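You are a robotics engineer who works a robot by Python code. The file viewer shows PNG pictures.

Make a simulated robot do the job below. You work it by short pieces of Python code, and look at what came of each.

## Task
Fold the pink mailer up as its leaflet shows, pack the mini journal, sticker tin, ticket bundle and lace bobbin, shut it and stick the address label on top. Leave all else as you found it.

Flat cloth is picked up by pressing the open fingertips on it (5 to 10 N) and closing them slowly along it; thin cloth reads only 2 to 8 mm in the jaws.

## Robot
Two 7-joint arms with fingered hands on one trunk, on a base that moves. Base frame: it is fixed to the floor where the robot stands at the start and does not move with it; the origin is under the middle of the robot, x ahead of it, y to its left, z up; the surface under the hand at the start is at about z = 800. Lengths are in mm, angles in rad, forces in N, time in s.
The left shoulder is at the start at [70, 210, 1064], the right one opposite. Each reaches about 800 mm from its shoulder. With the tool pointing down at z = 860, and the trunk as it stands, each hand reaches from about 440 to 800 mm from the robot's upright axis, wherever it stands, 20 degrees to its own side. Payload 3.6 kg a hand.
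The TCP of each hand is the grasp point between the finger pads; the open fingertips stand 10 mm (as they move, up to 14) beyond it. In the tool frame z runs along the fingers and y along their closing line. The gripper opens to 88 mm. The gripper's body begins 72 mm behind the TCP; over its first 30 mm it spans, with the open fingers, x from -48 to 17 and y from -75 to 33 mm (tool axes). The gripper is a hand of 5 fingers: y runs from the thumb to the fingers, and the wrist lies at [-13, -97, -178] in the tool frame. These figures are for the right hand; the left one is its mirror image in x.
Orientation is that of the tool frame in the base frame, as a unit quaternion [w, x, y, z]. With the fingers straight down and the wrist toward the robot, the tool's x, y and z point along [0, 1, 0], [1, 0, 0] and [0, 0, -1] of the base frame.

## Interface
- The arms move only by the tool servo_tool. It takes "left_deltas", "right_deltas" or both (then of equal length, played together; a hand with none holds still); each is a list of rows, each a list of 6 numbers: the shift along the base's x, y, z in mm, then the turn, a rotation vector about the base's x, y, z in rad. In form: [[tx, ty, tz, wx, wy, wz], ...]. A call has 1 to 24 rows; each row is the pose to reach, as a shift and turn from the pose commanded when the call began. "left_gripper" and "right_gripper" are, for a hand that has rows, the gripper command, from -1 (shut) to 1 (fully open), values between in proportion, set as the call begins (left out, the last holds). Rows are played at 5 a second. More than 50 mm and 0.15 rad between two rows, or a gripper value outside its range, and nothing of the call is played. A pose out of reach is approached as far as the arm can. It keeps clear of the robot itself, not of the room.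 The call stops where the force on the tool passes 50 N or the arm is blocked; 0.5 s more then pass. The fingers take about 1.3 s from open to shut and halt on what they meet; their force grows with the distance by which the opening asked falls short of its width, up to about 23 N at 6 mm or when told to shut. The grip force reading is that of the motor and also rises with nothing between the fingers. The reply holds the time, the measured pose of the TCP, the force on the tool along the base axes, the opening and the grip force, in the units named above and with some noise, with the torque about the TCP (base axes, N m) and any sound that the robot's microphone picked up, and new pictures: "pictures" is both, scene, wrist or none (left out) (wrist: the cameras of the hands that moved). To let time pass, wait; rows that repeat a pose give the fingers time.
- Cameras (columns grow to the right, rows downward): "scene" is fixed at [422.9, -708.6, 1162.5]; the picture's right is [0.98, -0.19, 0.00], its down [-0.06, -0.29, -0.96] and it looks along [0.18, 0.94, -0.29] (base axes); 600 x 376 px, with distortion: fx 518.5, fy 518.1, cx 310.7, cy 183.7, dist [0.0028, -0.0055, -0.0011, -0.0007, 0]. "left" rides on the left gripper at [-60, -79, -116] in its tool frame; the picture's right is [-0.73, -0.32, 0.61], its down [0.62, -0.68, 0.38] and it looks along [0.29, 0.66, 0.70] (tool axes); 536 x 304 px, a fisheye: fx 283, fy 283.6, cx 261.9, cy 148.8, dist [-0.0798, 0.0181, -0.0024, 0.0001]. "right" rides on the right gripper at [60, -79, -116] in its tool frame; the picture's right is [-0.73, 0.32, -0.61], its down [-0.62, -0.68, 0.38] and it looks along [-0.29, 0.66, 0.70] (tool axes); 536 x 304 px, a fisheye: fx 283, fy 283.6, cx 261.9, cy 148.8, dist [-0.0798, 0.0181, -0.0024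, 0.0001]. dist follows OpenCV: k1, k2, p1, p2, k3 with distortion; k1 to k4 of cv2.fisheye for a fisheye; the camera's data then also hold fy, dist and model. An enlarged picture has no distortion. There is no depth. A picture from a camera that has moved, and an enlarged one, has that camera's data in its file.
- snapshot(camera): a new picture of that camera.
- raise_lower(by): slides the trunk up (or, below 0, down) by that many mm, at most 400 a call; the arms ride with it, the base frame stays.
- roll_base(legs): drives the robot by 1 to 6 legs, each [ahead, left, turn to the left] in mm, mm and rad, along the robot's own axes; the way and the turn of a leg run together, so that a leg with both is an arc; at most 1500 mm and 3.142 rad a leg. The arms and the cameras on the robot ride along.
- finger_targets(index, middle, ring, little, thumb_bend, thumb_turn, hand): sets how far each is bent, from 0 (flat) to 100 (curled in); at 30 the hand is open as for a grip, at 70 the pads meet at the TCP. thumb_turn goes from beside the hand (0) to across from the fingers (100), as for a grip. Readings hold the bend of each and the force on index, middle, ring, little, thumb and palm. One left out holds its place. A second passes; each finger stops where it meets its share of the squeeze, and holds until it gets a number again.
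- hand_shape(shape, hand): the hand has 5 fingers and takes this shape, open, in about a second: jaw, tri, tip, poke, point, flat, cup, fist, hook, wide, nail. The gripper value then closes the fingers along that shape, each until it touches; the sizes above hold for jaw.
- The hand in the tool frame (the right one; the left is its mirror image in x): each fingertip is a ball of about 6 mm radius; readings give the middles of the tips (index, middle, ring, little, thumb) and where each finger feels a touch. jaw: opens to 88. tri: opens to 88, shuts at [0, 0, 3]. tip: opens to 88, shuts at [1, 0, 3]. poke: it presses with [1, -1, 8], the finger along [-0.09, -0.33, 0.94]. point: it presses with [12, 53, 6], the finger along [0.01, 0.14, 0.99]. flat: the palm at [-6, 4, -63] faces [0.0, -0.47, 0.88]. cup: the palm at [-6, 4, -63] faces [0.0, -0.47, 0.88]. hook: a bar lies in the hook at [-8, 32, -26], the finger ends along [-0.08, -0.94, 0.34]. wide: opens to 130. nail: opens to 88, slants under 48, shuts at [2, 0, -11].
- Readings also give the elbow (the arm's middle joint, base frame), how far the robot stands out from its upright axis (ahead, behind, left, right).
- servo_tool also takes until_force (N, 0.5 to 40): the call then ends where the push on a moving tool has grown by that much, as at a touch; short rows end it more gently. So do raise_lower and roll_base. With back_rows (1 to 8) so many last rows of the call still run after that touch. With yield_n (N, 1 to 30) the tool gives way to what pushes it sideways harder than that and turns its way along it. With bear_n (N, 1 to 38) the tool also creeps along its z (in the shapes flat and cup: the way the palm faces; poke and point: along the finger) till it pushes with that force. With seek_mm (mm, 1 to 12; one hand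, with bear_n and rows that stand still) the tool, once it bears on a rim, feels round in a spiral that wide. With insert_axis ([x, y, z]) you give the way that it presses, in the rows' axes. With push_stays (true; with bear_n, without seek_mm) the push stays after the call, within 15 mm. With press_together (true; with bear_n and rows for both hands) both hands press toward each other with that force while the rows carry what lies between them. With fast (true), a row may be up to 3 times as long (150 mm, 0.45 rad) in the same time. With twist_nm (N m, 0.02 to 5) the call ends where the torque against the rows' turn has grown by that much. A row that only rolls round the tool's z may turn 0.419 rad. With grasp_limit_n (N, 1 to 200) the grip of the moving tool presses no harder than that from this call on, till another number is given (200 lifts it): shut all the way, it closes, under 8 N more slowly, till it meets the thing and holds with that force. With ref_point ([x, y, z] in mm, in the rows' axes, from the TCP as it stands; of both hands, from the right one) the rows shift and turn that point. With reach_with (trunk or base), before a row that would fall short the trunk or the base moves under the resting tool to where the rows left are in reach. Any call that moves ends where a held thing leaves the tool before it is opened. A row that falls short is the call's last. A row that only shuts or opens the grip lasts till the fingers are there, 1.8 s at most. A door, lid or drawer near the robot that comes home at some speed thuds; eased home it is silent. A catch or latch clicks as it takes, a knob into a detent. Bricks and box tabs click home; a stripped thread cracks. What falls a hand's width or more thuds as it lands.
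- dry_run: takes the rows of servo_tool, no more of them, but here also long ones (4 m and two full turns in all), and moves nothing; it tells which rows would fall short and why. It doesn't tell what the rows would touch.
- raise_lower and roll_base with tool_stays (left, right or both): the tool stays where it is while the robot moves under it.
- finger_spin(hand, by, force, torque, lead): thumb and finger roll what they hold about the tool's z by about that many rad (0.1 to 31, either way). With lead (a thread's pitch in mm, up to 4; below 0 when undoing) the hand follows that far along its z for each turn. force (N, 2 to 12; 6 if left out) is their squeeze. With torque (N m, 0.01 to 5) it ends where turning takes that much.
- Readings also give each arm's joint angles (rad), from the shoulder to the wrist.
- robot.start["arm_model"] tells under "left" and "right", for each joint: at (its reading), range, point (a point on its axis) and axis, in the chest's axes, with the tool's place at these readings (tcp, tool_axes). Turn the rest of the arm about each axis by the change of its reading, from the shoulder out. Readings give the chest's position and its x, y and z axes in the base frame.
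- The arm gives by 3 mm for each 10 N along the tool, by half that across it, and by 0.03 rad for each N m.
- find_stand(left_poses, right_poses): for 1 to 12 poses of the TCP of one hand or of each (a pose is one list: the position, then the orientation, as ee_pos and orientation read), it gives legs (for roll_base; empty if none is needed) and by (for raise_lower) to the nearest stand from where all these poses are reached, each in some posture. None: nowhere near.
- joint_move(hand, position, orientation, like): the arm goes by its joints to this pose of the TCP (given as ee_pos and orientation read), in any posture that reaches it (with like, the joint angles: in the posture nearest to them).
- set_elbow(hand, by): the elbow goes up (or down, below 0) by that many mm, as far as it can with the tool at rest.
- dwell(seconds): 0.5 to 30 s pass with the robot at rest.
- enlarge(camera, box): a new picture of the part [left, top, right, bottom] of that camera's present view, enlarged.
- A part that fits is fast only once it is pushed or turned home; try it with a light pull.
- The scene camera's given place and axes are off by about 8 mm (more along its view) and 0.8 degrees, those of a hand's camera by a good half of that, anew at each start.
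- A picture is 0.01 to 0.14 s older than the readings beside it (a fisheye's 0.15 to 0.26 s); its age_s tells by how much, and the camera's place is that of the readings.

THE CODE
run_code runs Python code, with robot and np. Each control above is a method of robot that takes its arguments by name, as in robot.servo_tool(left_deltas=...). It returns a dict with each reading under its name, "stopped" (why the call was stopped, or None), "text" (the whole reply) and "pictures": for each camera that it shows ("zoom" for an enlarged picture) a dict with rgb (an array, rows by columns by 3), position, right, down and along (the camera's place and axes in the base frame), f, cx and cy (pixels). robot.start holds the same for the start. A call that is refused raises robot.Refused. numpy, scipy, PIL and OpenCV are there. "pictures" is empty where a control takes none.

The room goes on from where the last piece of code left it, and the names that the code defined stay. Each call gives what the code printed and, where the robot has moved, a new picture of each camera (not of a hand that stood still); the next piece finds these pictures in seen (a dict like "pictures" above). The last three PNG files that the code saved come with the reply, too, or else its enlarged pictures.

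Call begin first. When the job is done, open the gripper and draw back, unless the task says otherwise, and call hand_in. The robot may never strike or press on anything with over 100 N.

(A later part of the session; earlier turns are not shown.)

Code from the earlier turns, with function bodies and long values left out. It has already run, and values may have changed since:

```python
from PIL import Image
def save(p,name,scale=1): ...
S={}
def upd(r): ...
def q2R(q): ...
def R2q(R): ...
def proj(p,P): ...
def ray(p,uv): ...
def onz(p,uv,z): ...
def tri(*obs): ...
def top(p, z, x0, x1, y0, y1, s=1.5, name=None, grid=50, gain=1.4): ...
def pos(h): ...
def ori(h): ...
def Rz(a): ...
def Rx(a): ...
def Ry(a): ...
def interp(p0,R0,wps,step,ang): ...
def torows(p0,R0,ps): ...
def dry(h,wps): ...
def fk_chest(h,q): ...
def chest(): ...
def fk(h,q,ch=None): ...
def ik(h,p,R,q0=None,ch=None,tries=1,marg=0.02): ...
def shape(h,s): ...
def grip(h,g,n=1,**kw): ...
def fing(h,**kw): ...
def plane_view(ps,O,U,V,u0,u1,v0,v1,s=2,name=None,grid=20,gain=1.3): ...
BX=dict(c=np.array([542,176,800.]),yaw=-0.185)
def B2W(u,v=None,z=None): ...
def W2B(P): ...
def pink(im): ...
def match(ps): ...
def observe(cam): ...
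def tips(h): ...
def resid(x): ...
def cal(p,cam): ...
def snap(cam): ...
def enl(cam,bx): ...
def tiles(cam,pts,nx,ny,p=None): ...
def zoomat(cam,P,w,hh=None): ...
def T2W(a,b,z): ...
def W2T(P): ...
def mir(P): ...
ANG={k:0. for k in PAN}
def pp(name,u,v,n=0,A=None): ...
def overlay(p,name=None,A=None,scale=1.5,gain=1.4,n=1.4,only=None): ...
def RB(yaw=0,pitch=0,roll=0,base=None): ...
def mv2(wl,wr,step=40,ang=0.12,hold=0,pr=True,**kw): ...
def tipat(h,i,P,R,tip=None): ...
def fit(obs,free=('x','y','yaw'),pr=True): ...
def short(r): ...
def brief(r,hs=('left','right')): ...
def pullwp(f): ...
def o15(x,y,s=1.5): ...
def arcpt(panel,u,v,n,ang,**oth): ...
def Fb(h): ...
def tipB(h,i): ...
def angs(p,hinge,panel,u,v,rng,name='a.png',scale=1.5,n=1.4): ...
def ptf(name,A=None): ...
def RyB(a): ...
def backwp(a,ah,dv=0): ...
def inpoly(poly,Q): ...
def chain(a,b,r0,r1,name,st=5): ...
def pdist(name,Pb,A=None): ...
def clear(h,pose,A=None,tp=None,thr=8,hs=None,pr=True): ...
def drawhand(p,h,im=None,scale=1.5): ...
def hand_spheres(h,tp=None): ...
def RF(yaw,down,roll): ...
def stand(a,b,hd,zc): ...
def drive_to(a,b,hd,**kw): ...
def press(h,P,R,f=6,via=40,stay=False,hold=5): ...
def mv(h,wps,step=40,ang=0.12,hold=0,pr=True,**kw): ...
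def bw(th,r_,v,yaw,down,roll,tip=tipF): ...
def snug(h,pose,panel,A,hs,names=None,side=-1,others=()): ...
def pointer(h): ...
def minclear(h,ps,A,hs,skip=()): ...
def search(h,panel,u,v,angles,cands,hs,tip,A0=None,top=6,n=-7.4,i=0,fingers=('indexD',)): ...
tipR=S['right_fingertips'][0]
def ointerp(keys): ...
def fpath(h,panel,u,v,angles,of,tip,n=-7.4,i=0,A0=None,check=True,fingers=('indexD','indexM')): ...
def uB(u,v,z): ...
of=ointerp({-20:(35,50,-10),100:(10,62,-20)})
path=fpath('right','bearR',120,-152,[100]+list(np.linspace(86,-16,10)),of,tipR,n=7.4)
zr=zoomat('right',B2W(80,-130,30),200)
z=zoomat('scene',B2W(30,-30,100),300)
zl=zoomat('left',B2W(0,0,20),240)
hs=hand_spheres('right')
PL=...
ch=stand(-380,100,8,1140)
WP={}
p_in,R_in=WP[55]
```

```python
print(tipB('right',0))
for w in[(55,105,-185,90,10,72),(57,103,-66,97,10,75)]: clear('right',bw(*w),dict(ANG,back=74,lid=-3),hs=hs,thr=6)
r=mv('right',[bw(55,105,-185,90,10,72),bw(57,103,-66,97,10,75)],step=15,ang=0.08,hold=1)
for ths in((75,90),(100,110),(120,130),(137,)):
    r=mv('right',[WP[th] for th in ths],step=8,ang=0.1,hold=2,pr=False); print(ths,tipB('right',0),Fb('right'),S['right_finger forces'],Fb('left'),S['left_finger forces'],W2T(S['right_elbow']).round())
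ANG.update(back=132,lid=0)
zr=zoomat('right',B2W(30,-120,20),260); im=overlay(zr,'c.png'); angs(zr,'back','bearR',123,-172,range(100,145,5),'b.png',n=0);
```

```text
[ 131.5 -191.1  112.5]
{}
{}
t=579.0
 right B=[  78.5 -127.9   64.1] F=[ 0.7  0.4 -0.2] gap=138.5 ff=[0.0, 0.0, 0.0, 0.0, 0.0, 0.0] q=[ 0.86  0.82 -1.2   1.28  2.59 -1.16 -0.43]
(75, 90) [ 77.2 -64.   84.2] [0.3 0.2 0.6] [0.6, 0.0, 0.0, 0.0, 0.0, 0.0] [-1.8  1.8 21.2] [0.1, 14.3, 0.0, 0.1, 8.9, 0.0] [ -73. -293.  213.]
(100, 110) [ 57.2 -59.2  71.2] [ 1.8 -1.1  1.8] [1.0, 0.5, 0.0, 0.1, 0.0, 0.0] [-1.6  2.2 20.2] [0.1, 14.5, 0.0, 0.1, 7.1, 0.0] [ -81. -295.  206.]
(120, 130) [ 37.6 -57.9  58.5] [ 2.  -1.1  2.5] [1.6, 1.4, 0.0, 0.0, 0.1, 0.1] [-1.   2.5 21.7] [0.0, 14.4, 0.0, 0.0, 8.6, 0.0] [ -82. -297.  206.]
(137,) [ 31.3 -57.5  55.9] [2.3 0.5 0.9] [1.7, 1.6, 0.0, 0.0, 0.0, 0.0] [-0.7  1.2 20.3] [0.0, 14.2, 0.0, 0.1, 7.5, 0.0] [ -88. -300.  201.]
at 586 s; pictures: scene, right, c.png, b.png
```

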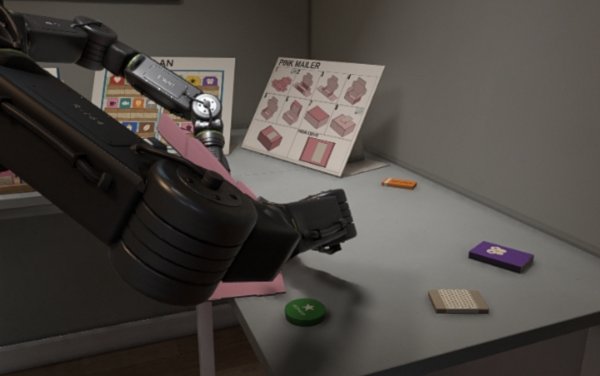

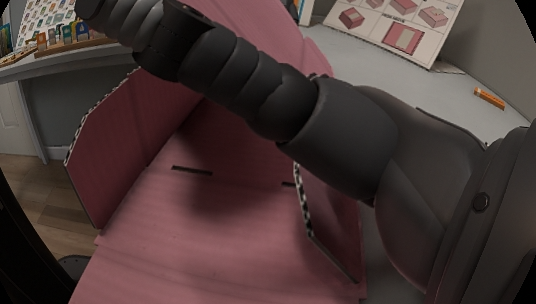

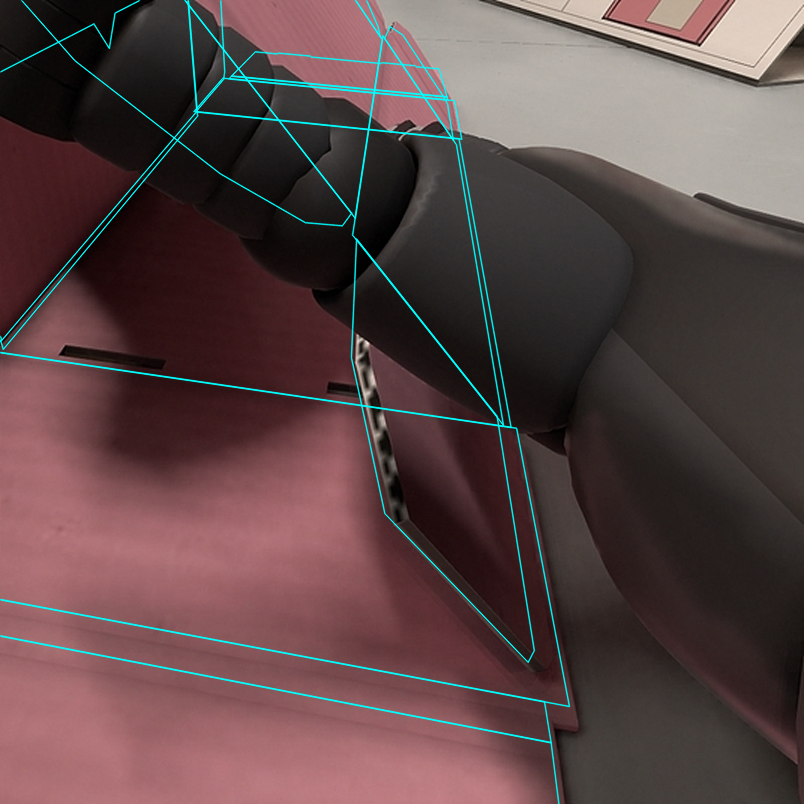

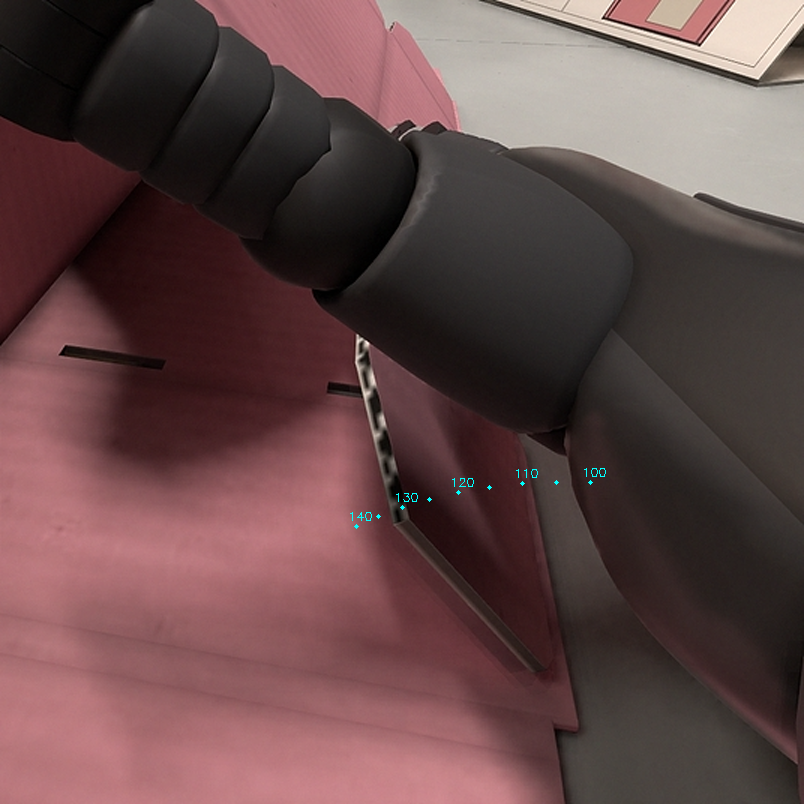

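```python
r=mv('right',[WP[th] for th in(130,120,110,100,90,75)],step=10,ang=0.12,hold=2)
r=mv('right',[bw(70,95,-185,92,12,72),(B2W(20,-300,130),RF(80,25,40))],step=20,ang=0.1)
r=mv('left',[(pos('left')+[0,0,40],None),(B2W(-30,172,60),RB(-87,0.3))],step=20,pr=False)
pointer('right')
r=drive_to(-450,120,0,tool_stays='both')
r=upd(robot.raise_lower(by=1200-S['chest position'][2],tool_stays='both'))
ANG.update(back=92,lid=0)
z=zoomat('scene',B2W(30,-30,100),300); overlay(z,'a.png'); zr=zoomat('right',B2W(20,-130,30),260); overlay(zr,'c.png');
```

```text
t=588.5
 right B=[  52.  -130.3   82.5] F=[-0.  -0.1  0.9] gap=138.6 ff=[0.1, 0.0, 0.0, 0.0, 0.0, 0.0] q=[ 0.92  0.81 -1.26  1.32  2.61 -1.26 -0.26]
t=591.5
 right B=[  19.  -299.4  129.2] F=[-0.1 -0.2 -0.1] gap=138.6 ff=[0.0, 0.0, 0.0, 0.0, 0.1, 0.0] q=[ 0.75  1.64 -1.08  2.03  2.48 -0.83 -0.62]
[[10.0, 81.0, -21.1], [-7.4, -5.8, -49.1], [-21.3, -7.7, -52.9], [-31.6, -7.1, -55.8], [13.8, 25.8, -22.9]]
robot [-452.  121.] -0.2 chest z 1142.8 None
at 601 s; pictures: scene, right, left, a.png, c.png
```

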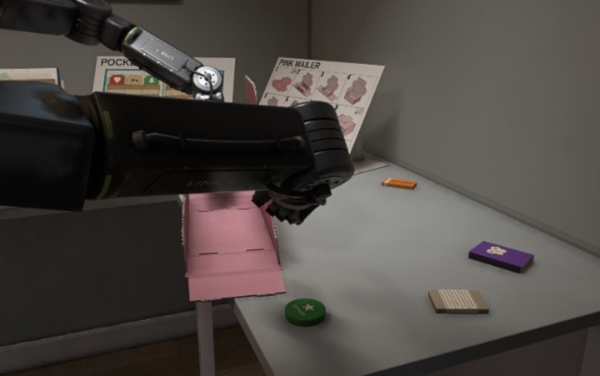

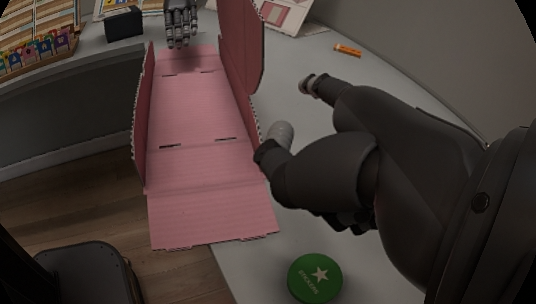

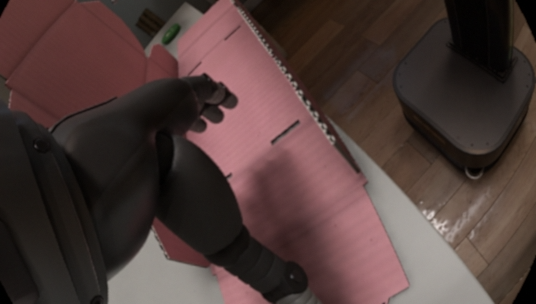

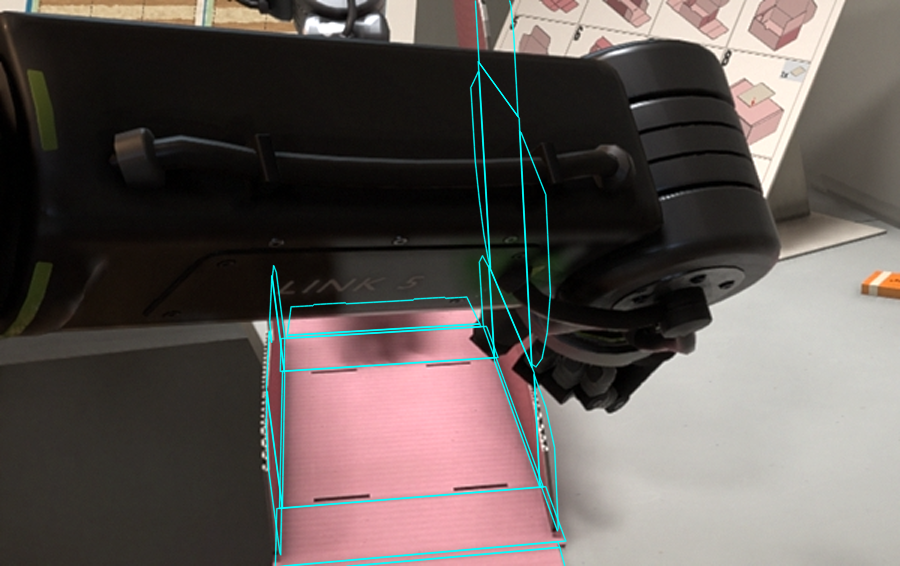

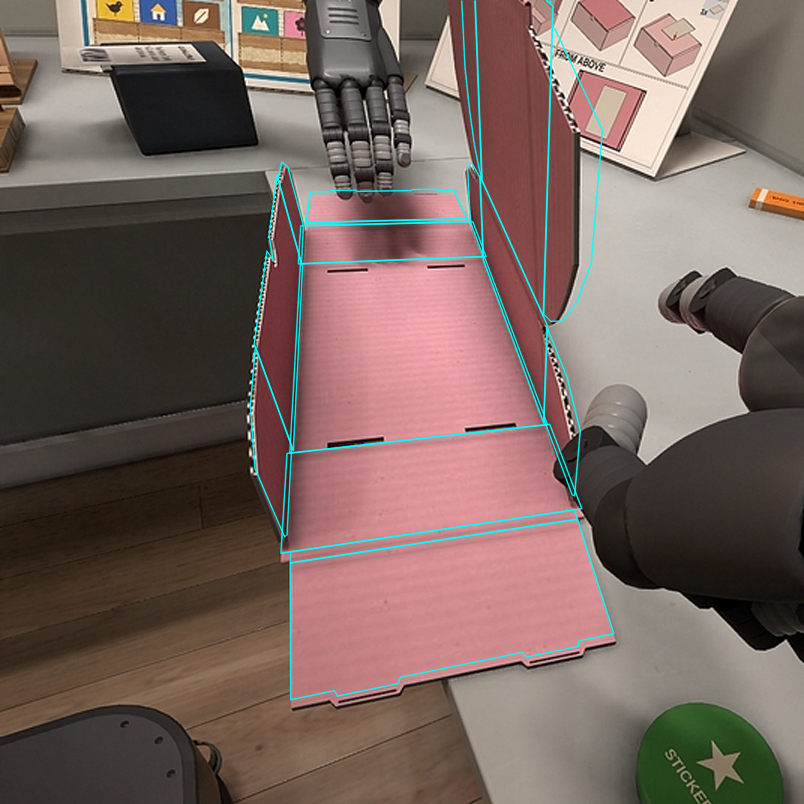

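```python
ANG.update(back=95,wingR=3,bearR=2)
def fpath(h,panel,u,v,angles,of,tip,n=-7.4,i=0,Af=None,check=True,fingers=('indexD','indexM')):
    out=[]; hs=hand_spheres(h); rep=[]
    for a in angles:
        A=dict(ANG); A[panel]=a; A.update(Af(a) if Af else {}); uu=u(a) if callable(u) else u; vv=v(a) if callable(v) else v
        ps=tipat(h,i,B2W(pp(panel,uu,vv,n,A)),RF(*of(a)),tip); out.append(ps)
        if check: rep.append((round(a),minclear(h,ps,A,hs,[(panel,f) for f in fingers])))
    if check: print('min clear',sorted(rep,key=lambda x:x[1][0])[:3],'ik',[ik(h,*out[k])[0] for k in(0,len(out)//2,-1)])
    return out
tipR=S['right_fingertips'][0]
of=ointerp({0:(100,38,45),60:(90,38,25),130:(75,38,10)})
angl=[-15]+list(np.linspace(0,130,14))
path=fpath('right','bearR',96,lambda a:np.interp(a,[0,60,130],[-158,-155,-152]),angl,of,tipR,Af=lambda a:{'back':np.interp(a,[70,130],[94,83])})
press('left',B2W(-10,50,-3),RB(-88,0.6),14,via=60,stay=True)
```

```text
min clear [(-15, (8.1, 'bearR/indexP')), (0, (11.8, 'bearR/indexP')), (10, (13.6, 'bearR/indexP'))] ik [np.float64(0.0), np.float64(0.0), np.float64(0.0)]
t=606.1
 left B=[-9.3 49.2 -5.8] F=[-0.7  1.3 14.5] gap=129.9 ff=[0.0, 7.7, 0.0, 0.1, 7.2, 0.1] q=[ 1.35  0.58 -1.99  1.33 -0.83  0.72  1.7 ]
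at 606 s; pictures: scene, left
```

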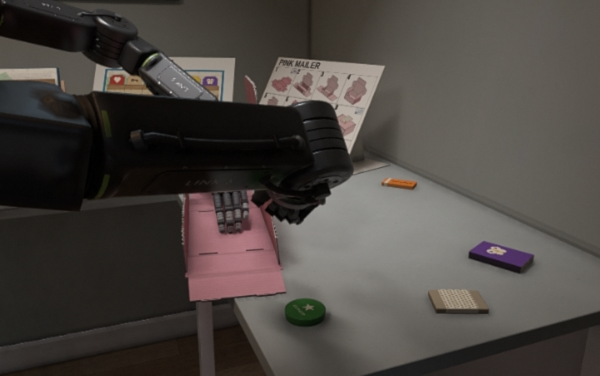

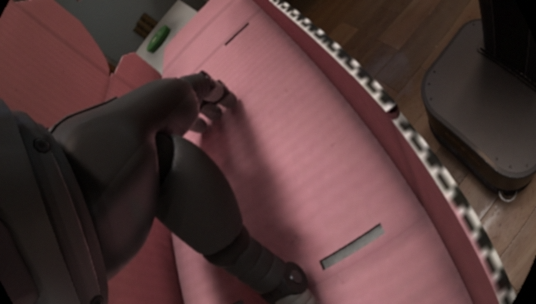

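```python
r=mv('right',[(path[0][0]+uB(0,-45,40),path[0][1]),(path[0][0]+uB(0,-30,0),path[0][1]),path[0]],step=20,hold=1,pr=False)
ims=[]
for k0,k1 in((1,6),(6,11),(11,13)):
    r=mv('right',path[k0:k1],step=10,hold=2,pr=False); a=angl[k1-1]; print(a,Fb('right'),S['right_finger forces'][0],S['right_fingertips'][0],tipB('right',0))
    ANG.update(bearR=a,back=np.interp(a,[70,130],[94,83])); ims.append(overlay(zoomat('right',B2W(40,-110,30),200),scale=1))
    if S['right_finger forces'][0]>4: break
Image.fromarray(np.hstack(ims)).save('a.png')
```

```text
40.0 [-0.6  0.1 -1. ] 0.6 [10.0, 81.0, -21.1] [  45. -149.   24.]
90.0 [ 0.6 -0.   0. ] 0.8 [14.1, 80.9, -20.6] [  16.4 -112.4   26.2]
110.0 [-0.5 -0.3  0.1] 0.4 [17.5, 75.7, -15.0] [ 17.4 -97.4  23.5]
at 616 s; pictures: scene, right, a.png
```

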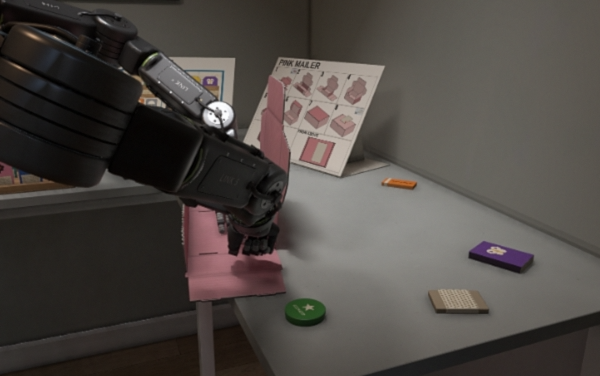

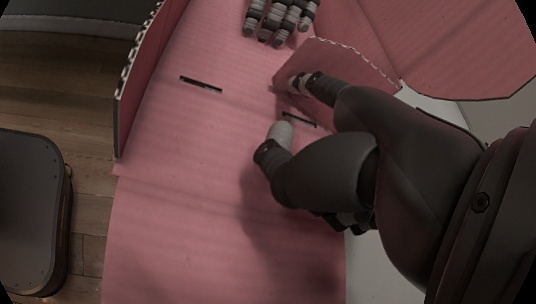

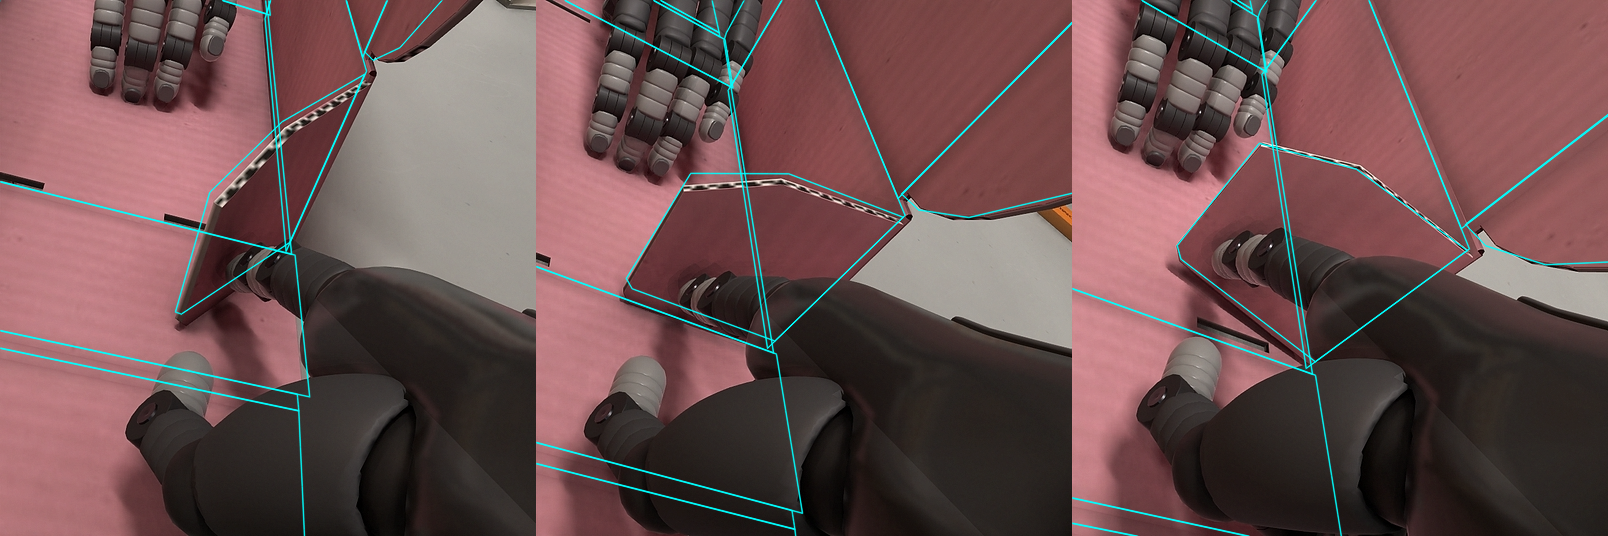

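```python
ims=[]
for k in(13,14):
    r=mv('right',path[k:k+1],step=10,hold=2,pr=False); a=angl[k]; print(a,Fb('right'),S['right_finger forces'][0],S['right_fingertips'][0],tipB('right',0))
    ANG.update(bearR=a,back=np.interp(a,[70,130],[94,83])); ims.append(overlay(zoomat('right',B2W(40,-110,30),200),scale=1))
    if S['right_finger forces'][0]>3: break
r=mv('right',[(pos('right')+uB(-6,-35,2),None),(pos('right')+uB(-10,-90,40),None)],step=8,hold=1,pr=False)
ANG.update(bearR=90,back=88); ims.append(overlay(zoomat('right',B2W(40,-110,30),200),scale=1))
Image.fromarray(np.hstack(ims)).save('a.png'); zl=zoomat('left',B2W(30,-105,30),120); overlay(zl,'b.png');
```

```text
120.0 [-0.7 -1.1  0.1] 0.8 [6.9, 82.6, -24.0] [ 32.6 -86.   32. ]
130.0 [-1.  -1.1 -0.2] 0.7 [16.3, 79.7, -20.3] [ 27.4 -78.6  32.6]
at 622 s; pictures: scene, right, a.png, b.png
```

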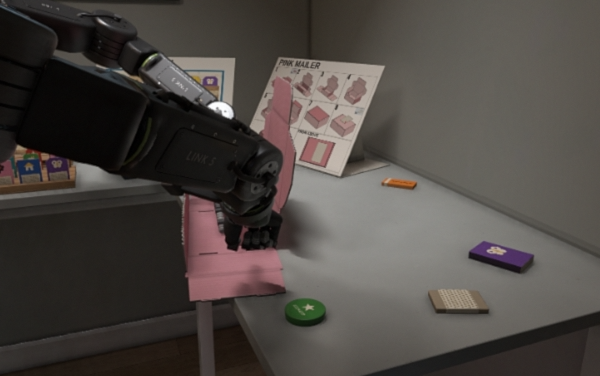

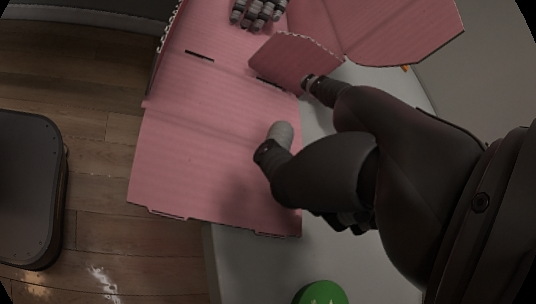

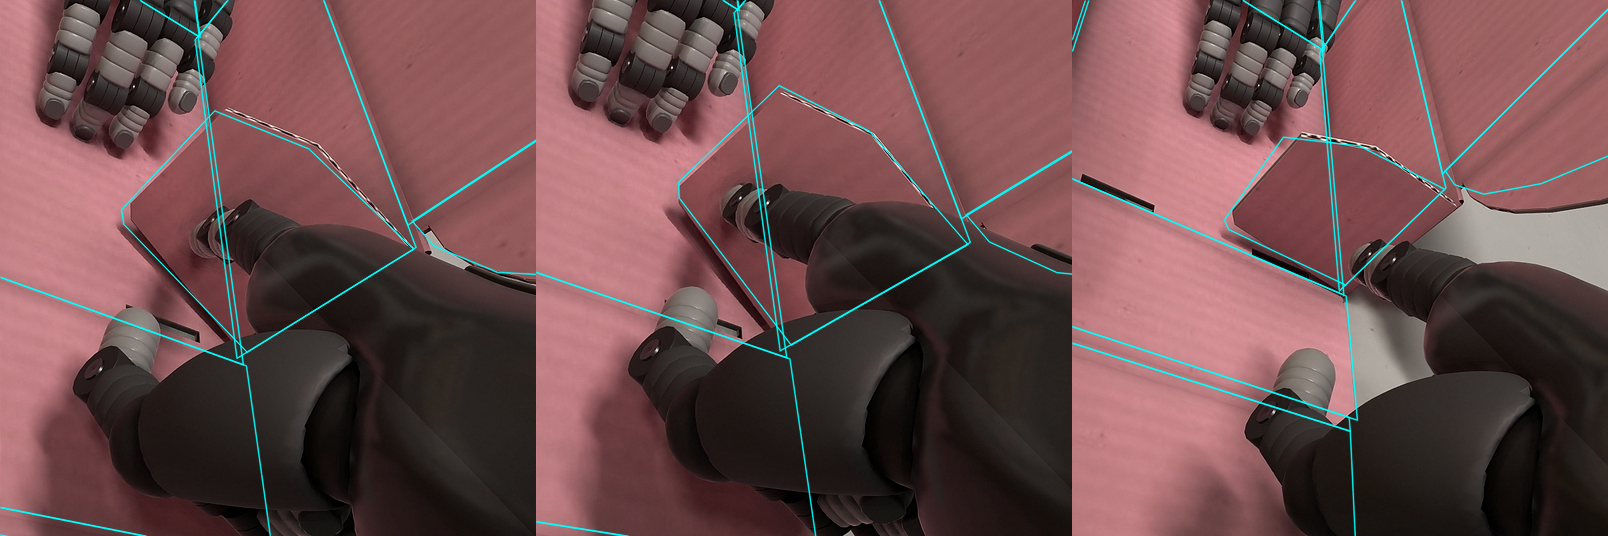

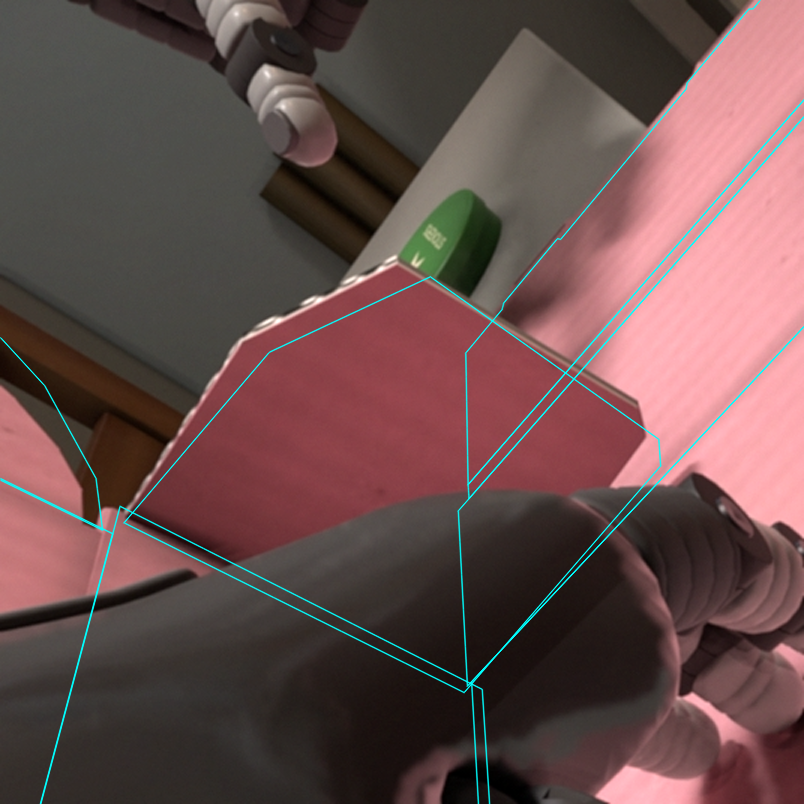

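```python
ANG.update(bearR=89,back=84)
of=ointerp({0:(72,38,0),60:(85,38,-15),130:(100,42,-30)})
Af=lambda a:{'front':np.interp(a,[0,40,80,130],[88,90,87,80])}
path=fpath('right','fearR',-96,lambda a:np.interp(a,[0,60,130],[-158,-155,-152]),angl,of,tipR,Af=Af)
def runear(h,ear,path,Af,look,groups=((1,6),(6,11),(11,13),(13,15)),back=(0,-35,2)):
    ims=[]
    for k0,k1 in groups:
        r=mv(h,path[k0:k1],step=10,hold=2,pr=False); a=angl[k1-1]; print(a,Fb(h),S[h+'_finger forces'],S[h+'_fingertips'][0],tipB(h,0))
        ANG[ear]=a; ANG.update(Af(a))
        if k1>=11: ims.append(overlay(zoomat(h,B2W(*look),220),scale=1))
        if max(S[h+'_finger forces'])>3: break
    Image.fromarray(np.hstack(ims)).save('a.png')
r=mv('right',[(path[0][0]+uB(0,-55,45),path[0][1]),(path[0][0]+uB(0,-30,0),path[0][1]),path[0]],step=20,hold=1)
overlay(zoomat('right',B2W(-60,-130,30),220),'b.png')
runear('right','fearR',path,Af,(-40,-110,30))
```

```text
min clear [(-15, (3.5, 'fearR/indexP')), (0, (7.1, 'fearR/indexP')), (10, (9.3, 'fearR/indexP'))] ik [np.float64(0.0), np.float64(0.0), np.float64(0.0)]
t=625.3
 right B=[-110.3 -232.9    1.5] F=[-0.8 -0.3 -1.1] gap=41.3 ff=[0.0, 0.1, 0.1, 0.0, 0.0, 0.0] q=[ 1.    1.16 -1.75  2.15  0.86 -0.5   0.13]
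40.0 [-1.4 -0.1  0.1] [0.7, 0.0, 0.1, 0.0, 0.0, 0.1] [12.3, 85.1, -25.7] [ -46.8 -144.5   32.8]
90.0 [-1.4 -1.1 -0.4] [0.5, 0.0, 0.1, 0.0, 0.0, 0.0] [2.2, 78.1, -18.0] [ -14.6 -112.2   30. ]
110.0 [ 0.6 -0.9 -0.4] [0.9, 0.0, 0.0, 0.0, 0.0, 0.1] [11.6, 86.1, -26.7] [-32.  -93.9  34.3]
130.0 [ 0.8 -0.6 -0.3] [1.4, 0.1, 0.1, 0.0, 0.0, 0.1] [14.7, 79.5, -19.8] [-37.5 -83.4  29.3]
at 636 s; pictures: scene, right, b.png, a.png
```

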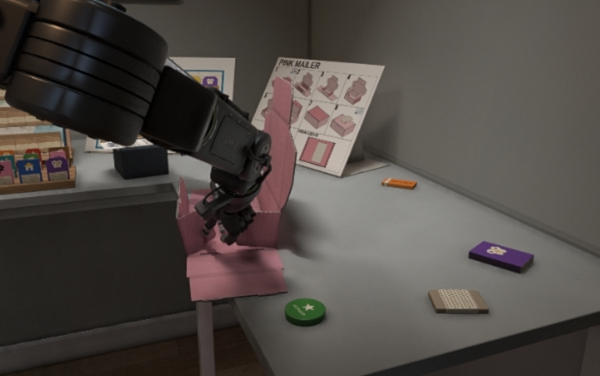

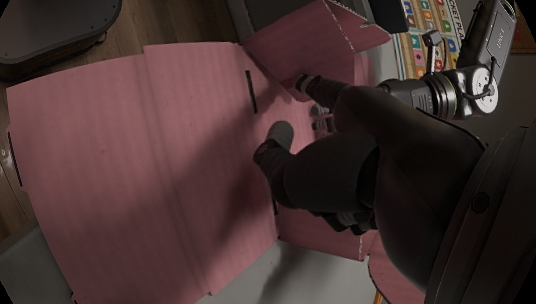

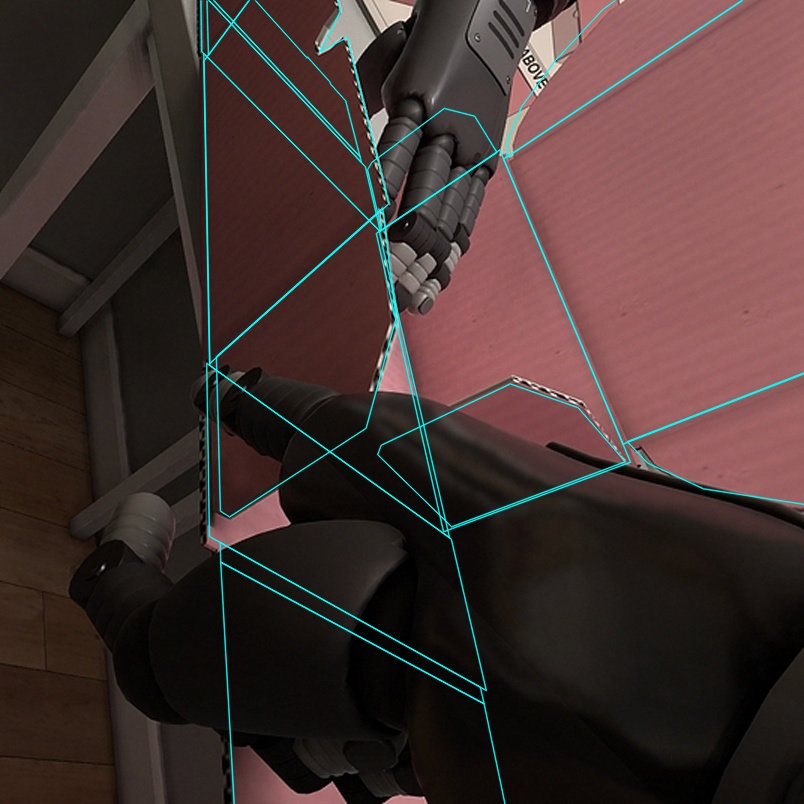

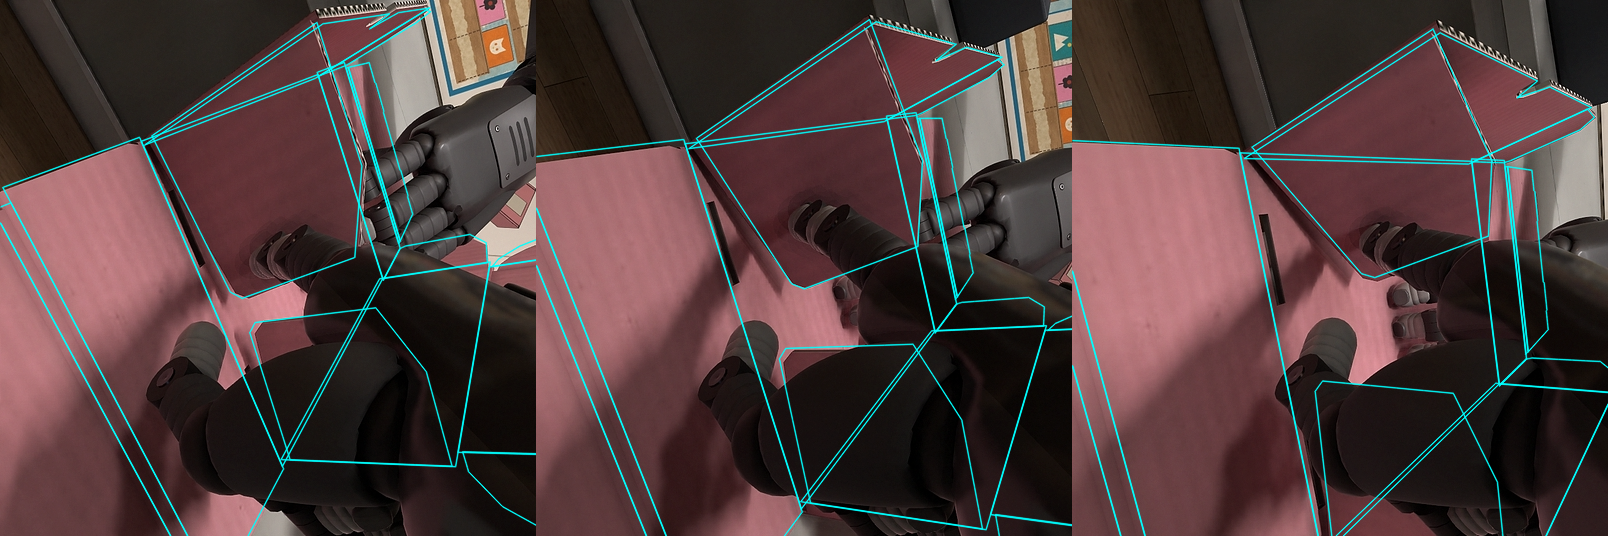

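```python
r=mv('right',[(pos('right')+uB(8,-35,2),None),(pos('right')+uB(0,-110,60),None)],step=8,hold=1,pr=False)
r=mv('right',(B2W(-20,-250,200),RB(55,0)),pr=False)
ANG.update(fearR=90,front=82)
z=zoomat('scene',B2W(0,-60,60),200); overlay(z,'a.png'); zr=zoomat('right',B2W(0,-105,30),150); overlay(zr,'b.png');zl=zoomat('left',B2W(0,-105,30),170); overlay(zl,'c.png');
```

```text
at 643 s; pictures: scene, right, a.png, b.png, c.png
```

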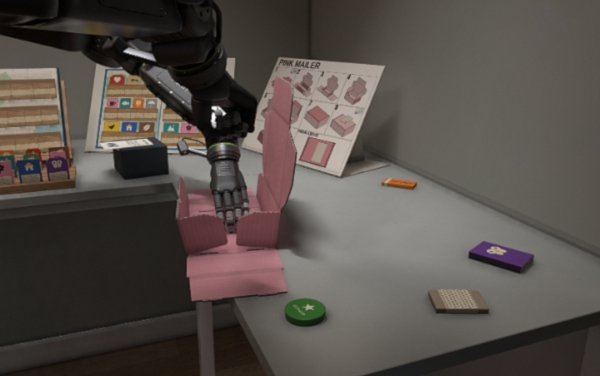

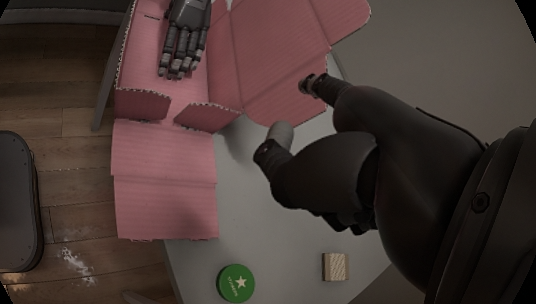

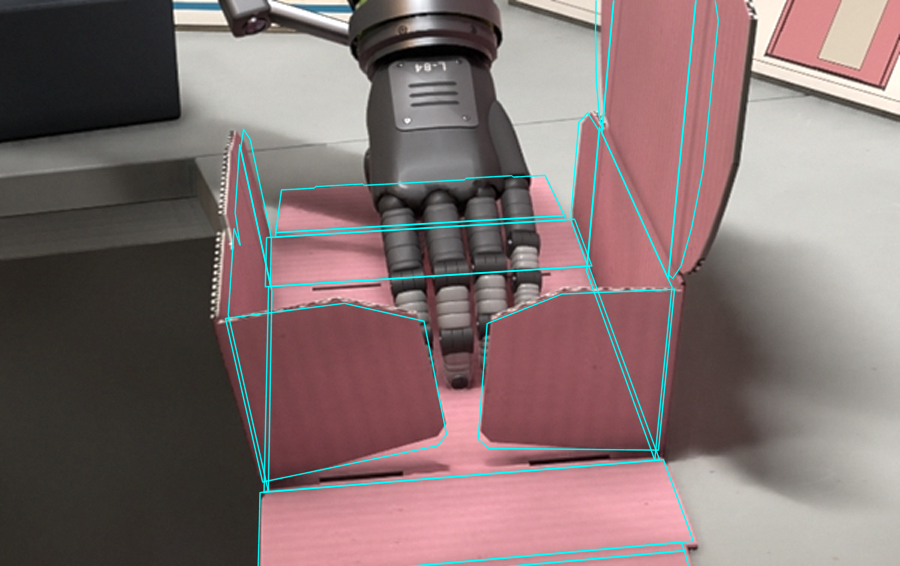

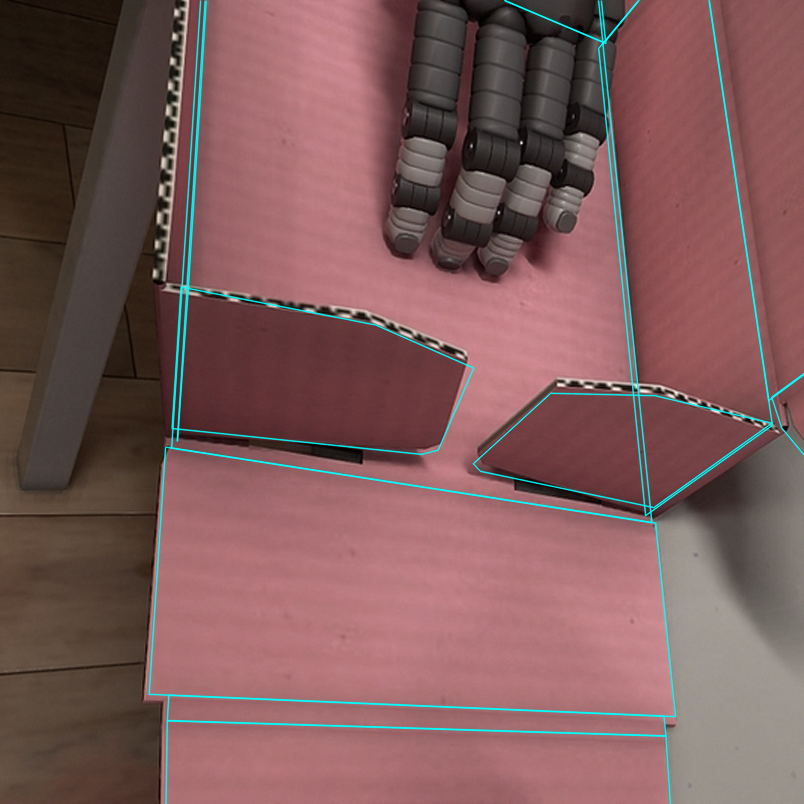

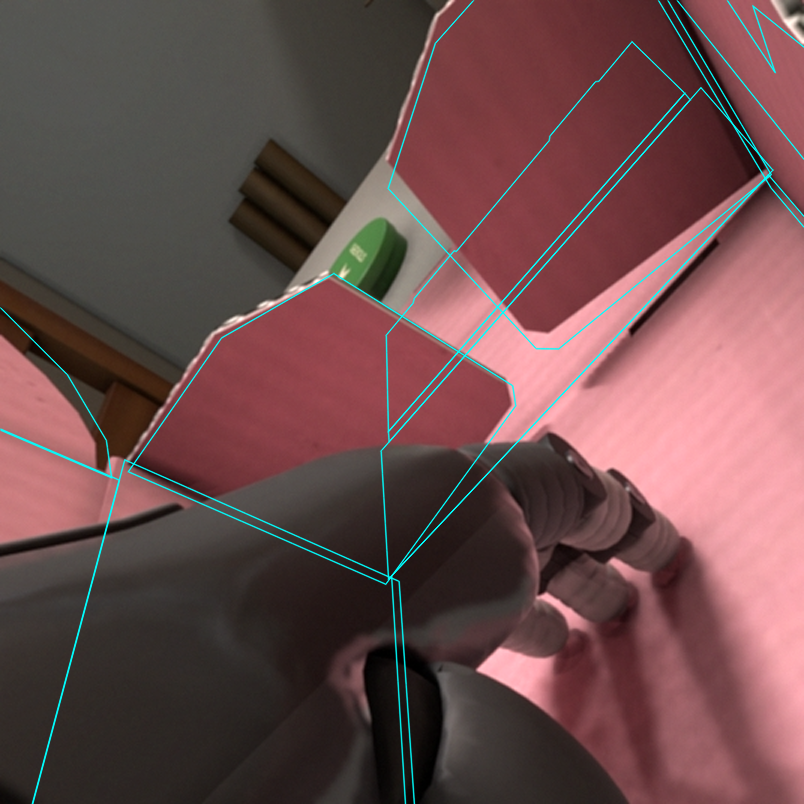

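```python
ANG.update(fearR=90,front=80.5,bearR=89,back=84)
r=mv('left',[(pos('left')+[0,0,50],None),(B2W(-20,150,130),None),(B2W(-20,260,150),RB(-60,0))],step=25,pr=False)
pointer('left'); tipL=S['left_fingertips'][0]
shape('right','jaw'); shape('right','jaw'); grip('right',1,2); print(S['right_fingertips'])
hr=hand_spheres('right')
for ps in[(B2W(-10,-15,11),RB(85,1.5)),(B2W(-15,-15,11),RB(75,1.5)),(B2W(-10,-15,11),RB(75,-4))]: print(ik('right',*ps)); clear('right',ps,dict(ANG,bearL=130,fearL=130),hs=hr,thr=12)
for pt,o in[((80,215,6),(-20,55,0))]:
    ps=tipat('left',0,B2W(pt),RF(*o),tipL); print(ik('left',*ps)); clear('left',ps,thr=12)
```

```text
[[-10.0, 81.6, -22.1], [7.4, -6.8, -47.9], [20.6, -7.9, -51.7], [30.9, -8.0, -56.5], [-15.0, 26.2, -21.8]]
[[5.3, 49.1, 1.4], [-9.6, 49.5, 3.1], [-23.1, 50.9, 0.2], [-36.2, 45.2, -14.8], [0.4, -50.4, 1.3]]
(np.float64(0.0), array([ 0.97,  0.39, -1.41,  1.47,  1.25, -0.79, -0.36]))
{'base/thumbD': -0.4, 'base/middleD': 0.4, 'base/indexD': 2.1, 'table/thumbD': 2.4, 'table/middleD': 3.2, 'base/ringD': 3.3, 'table/indexD': 4.9, 'table/ringD': 6.1}
(np.float64(0.0), array([ 1.04,  0.42, -1.55,  1.56,  1.05, -0.7 ,  0.05]))
{'base/thumbD': -0.4, 'base/middleD': 0.4, 'base/indexD': 2.1, 'table/thumbD': 2.4, 'table/middleD': 3.2, 'base/ringD': 3.3, 'table/indexD': 4.9, 'table/ringD': 6.1}
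(np.float64(0.0), array([ 1.03,  0.37, -1.48,  1.5 ,  1.07, -0.85,  0.  ]))
{'base/middleD': -4.3, 'base/indexD': -2.6, 'base/ringD': -1.6, 'table/middleD': -1.5, 'table/indexD': 0.2, 'table/ringD': 1.2, 'base/thumbD': 4.4, 'table/thumbD': 7.2, 'base/middleM': 11.0}
(np.float64(0.2), array([ 1.7 ,  0.69, -2.55,  1.35, -1.08,  0.4 ,  2.98]))
{'table/indexD': -0.6, 'innerL/indexD': 6.4}
at 655 s; pictures: scene, right, left
```

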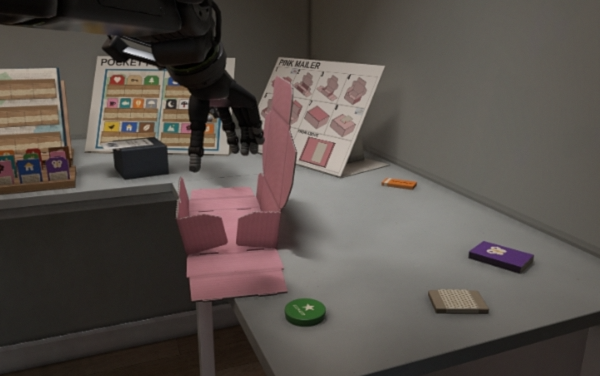

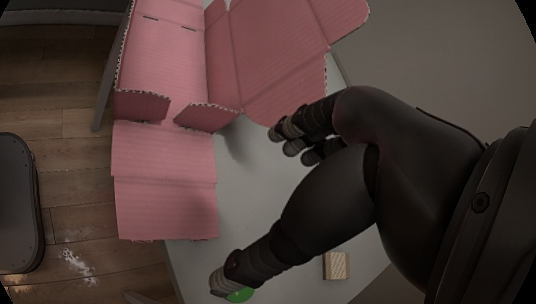

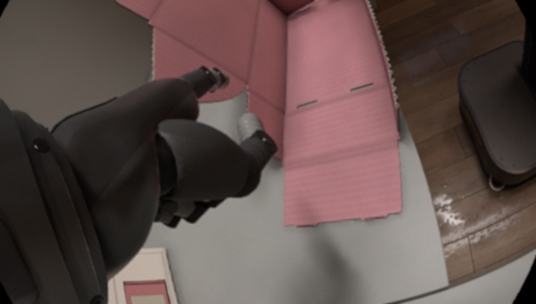

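```python
press('right',B2W(-12,-25,15),RB(80,-4),5,via=115,stay=True)
piv=tips('right')[1].copy(); piv[2]=800; print(W2B(piv))
Rl=RF(-55,55,0)
r=mv('left',[tipat('left',0,B2W(82,215,80),Rl,tipL),tipat('left',0,B2W(82,215,15),Rl,tipL)],step=25,hold=1)
r=mv('left',(pos('left')+[0,0,-16],None),step=3,until_force=1.5); print(tipB('left',0))
zt=tipB('left',0)[2]; c0,y0=BX['c'].copy(),BX['yaw']; wps=[]; tl=S['left_fingertips'][0]
for a in np.radians([0,3.5,7,10.3]):
    c=piv+Rz(a)@(c0-piv); y=y0+a; wps.append(tipat('left',0,c+Rz(y)@[72,215,zt+0.3],Rl,tl))
r=mv('left',wps,step=5,hold=1); BX['c'],BX['yaw']=c,y; print(tipB('left',0))
r=mv('left',(pos('left')+uB(8,30,70),None),step=15,pr=False)
z=zoomat('scene',B2W(0,-60,60),260); overlay(z,'a.png'); zl=zoomat('left',B2W(0,120,10),240); overlay(zl,'c.png');
```

```text
t=660.5
 right B=[ -9.9 -22.5  17.6] F=[-1.  -1.4  6. ] gap=86.0 ff=[0.0, 6.4, 0.1, 0.1, 0.1, 0.1] q=[ 1.27  0.39 -1.8   1.53  1.3  -0.64 -0.01]
[ 8.10873537 24.35076613  0.        ]
t=663.0
 left B=[ 42.  289.6  17.3] F=[-0.  -0.8  0. ] gap=40.3 ff=[0.1, 0.1, 0.0, 0.0, 0.0, 0.1] q=[ 1.45  0.67 -2.11  0.87 -0.84  0.89  1.93]
t=664.7
 left B=[ 42.9 289.6   7.6] F=[-0.2  0.6  1.5] gap=39.6 ff=[1.1, 0.0, 0.1, 0.0, 0.0, 0.1] q=[ 1.42  0.65 -2.09  0.83 -0.83  0.89  1.9 ]
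  stopped in row 6 (left hand): the force on the tool changed by as much as was asked; the commanded pose now lies on the row's line, as far along as the tool got
[ 82.2 215.4   5.1]
t=668.0
 left B=[ -4.  297.6   9.6] F=[ 2.2 -0.7  2.5] gap=41.2 ff=[3.1, 0.0, 0.0, 0.0, 0.0, 0.0] q=[ 1.5   0.83 -2.16  1.14 -0.92  0.77  2.  ]
[ 72.9 214.2   7.4]
at 671 s; pictures: scene, right, left, a.png, c.png
```

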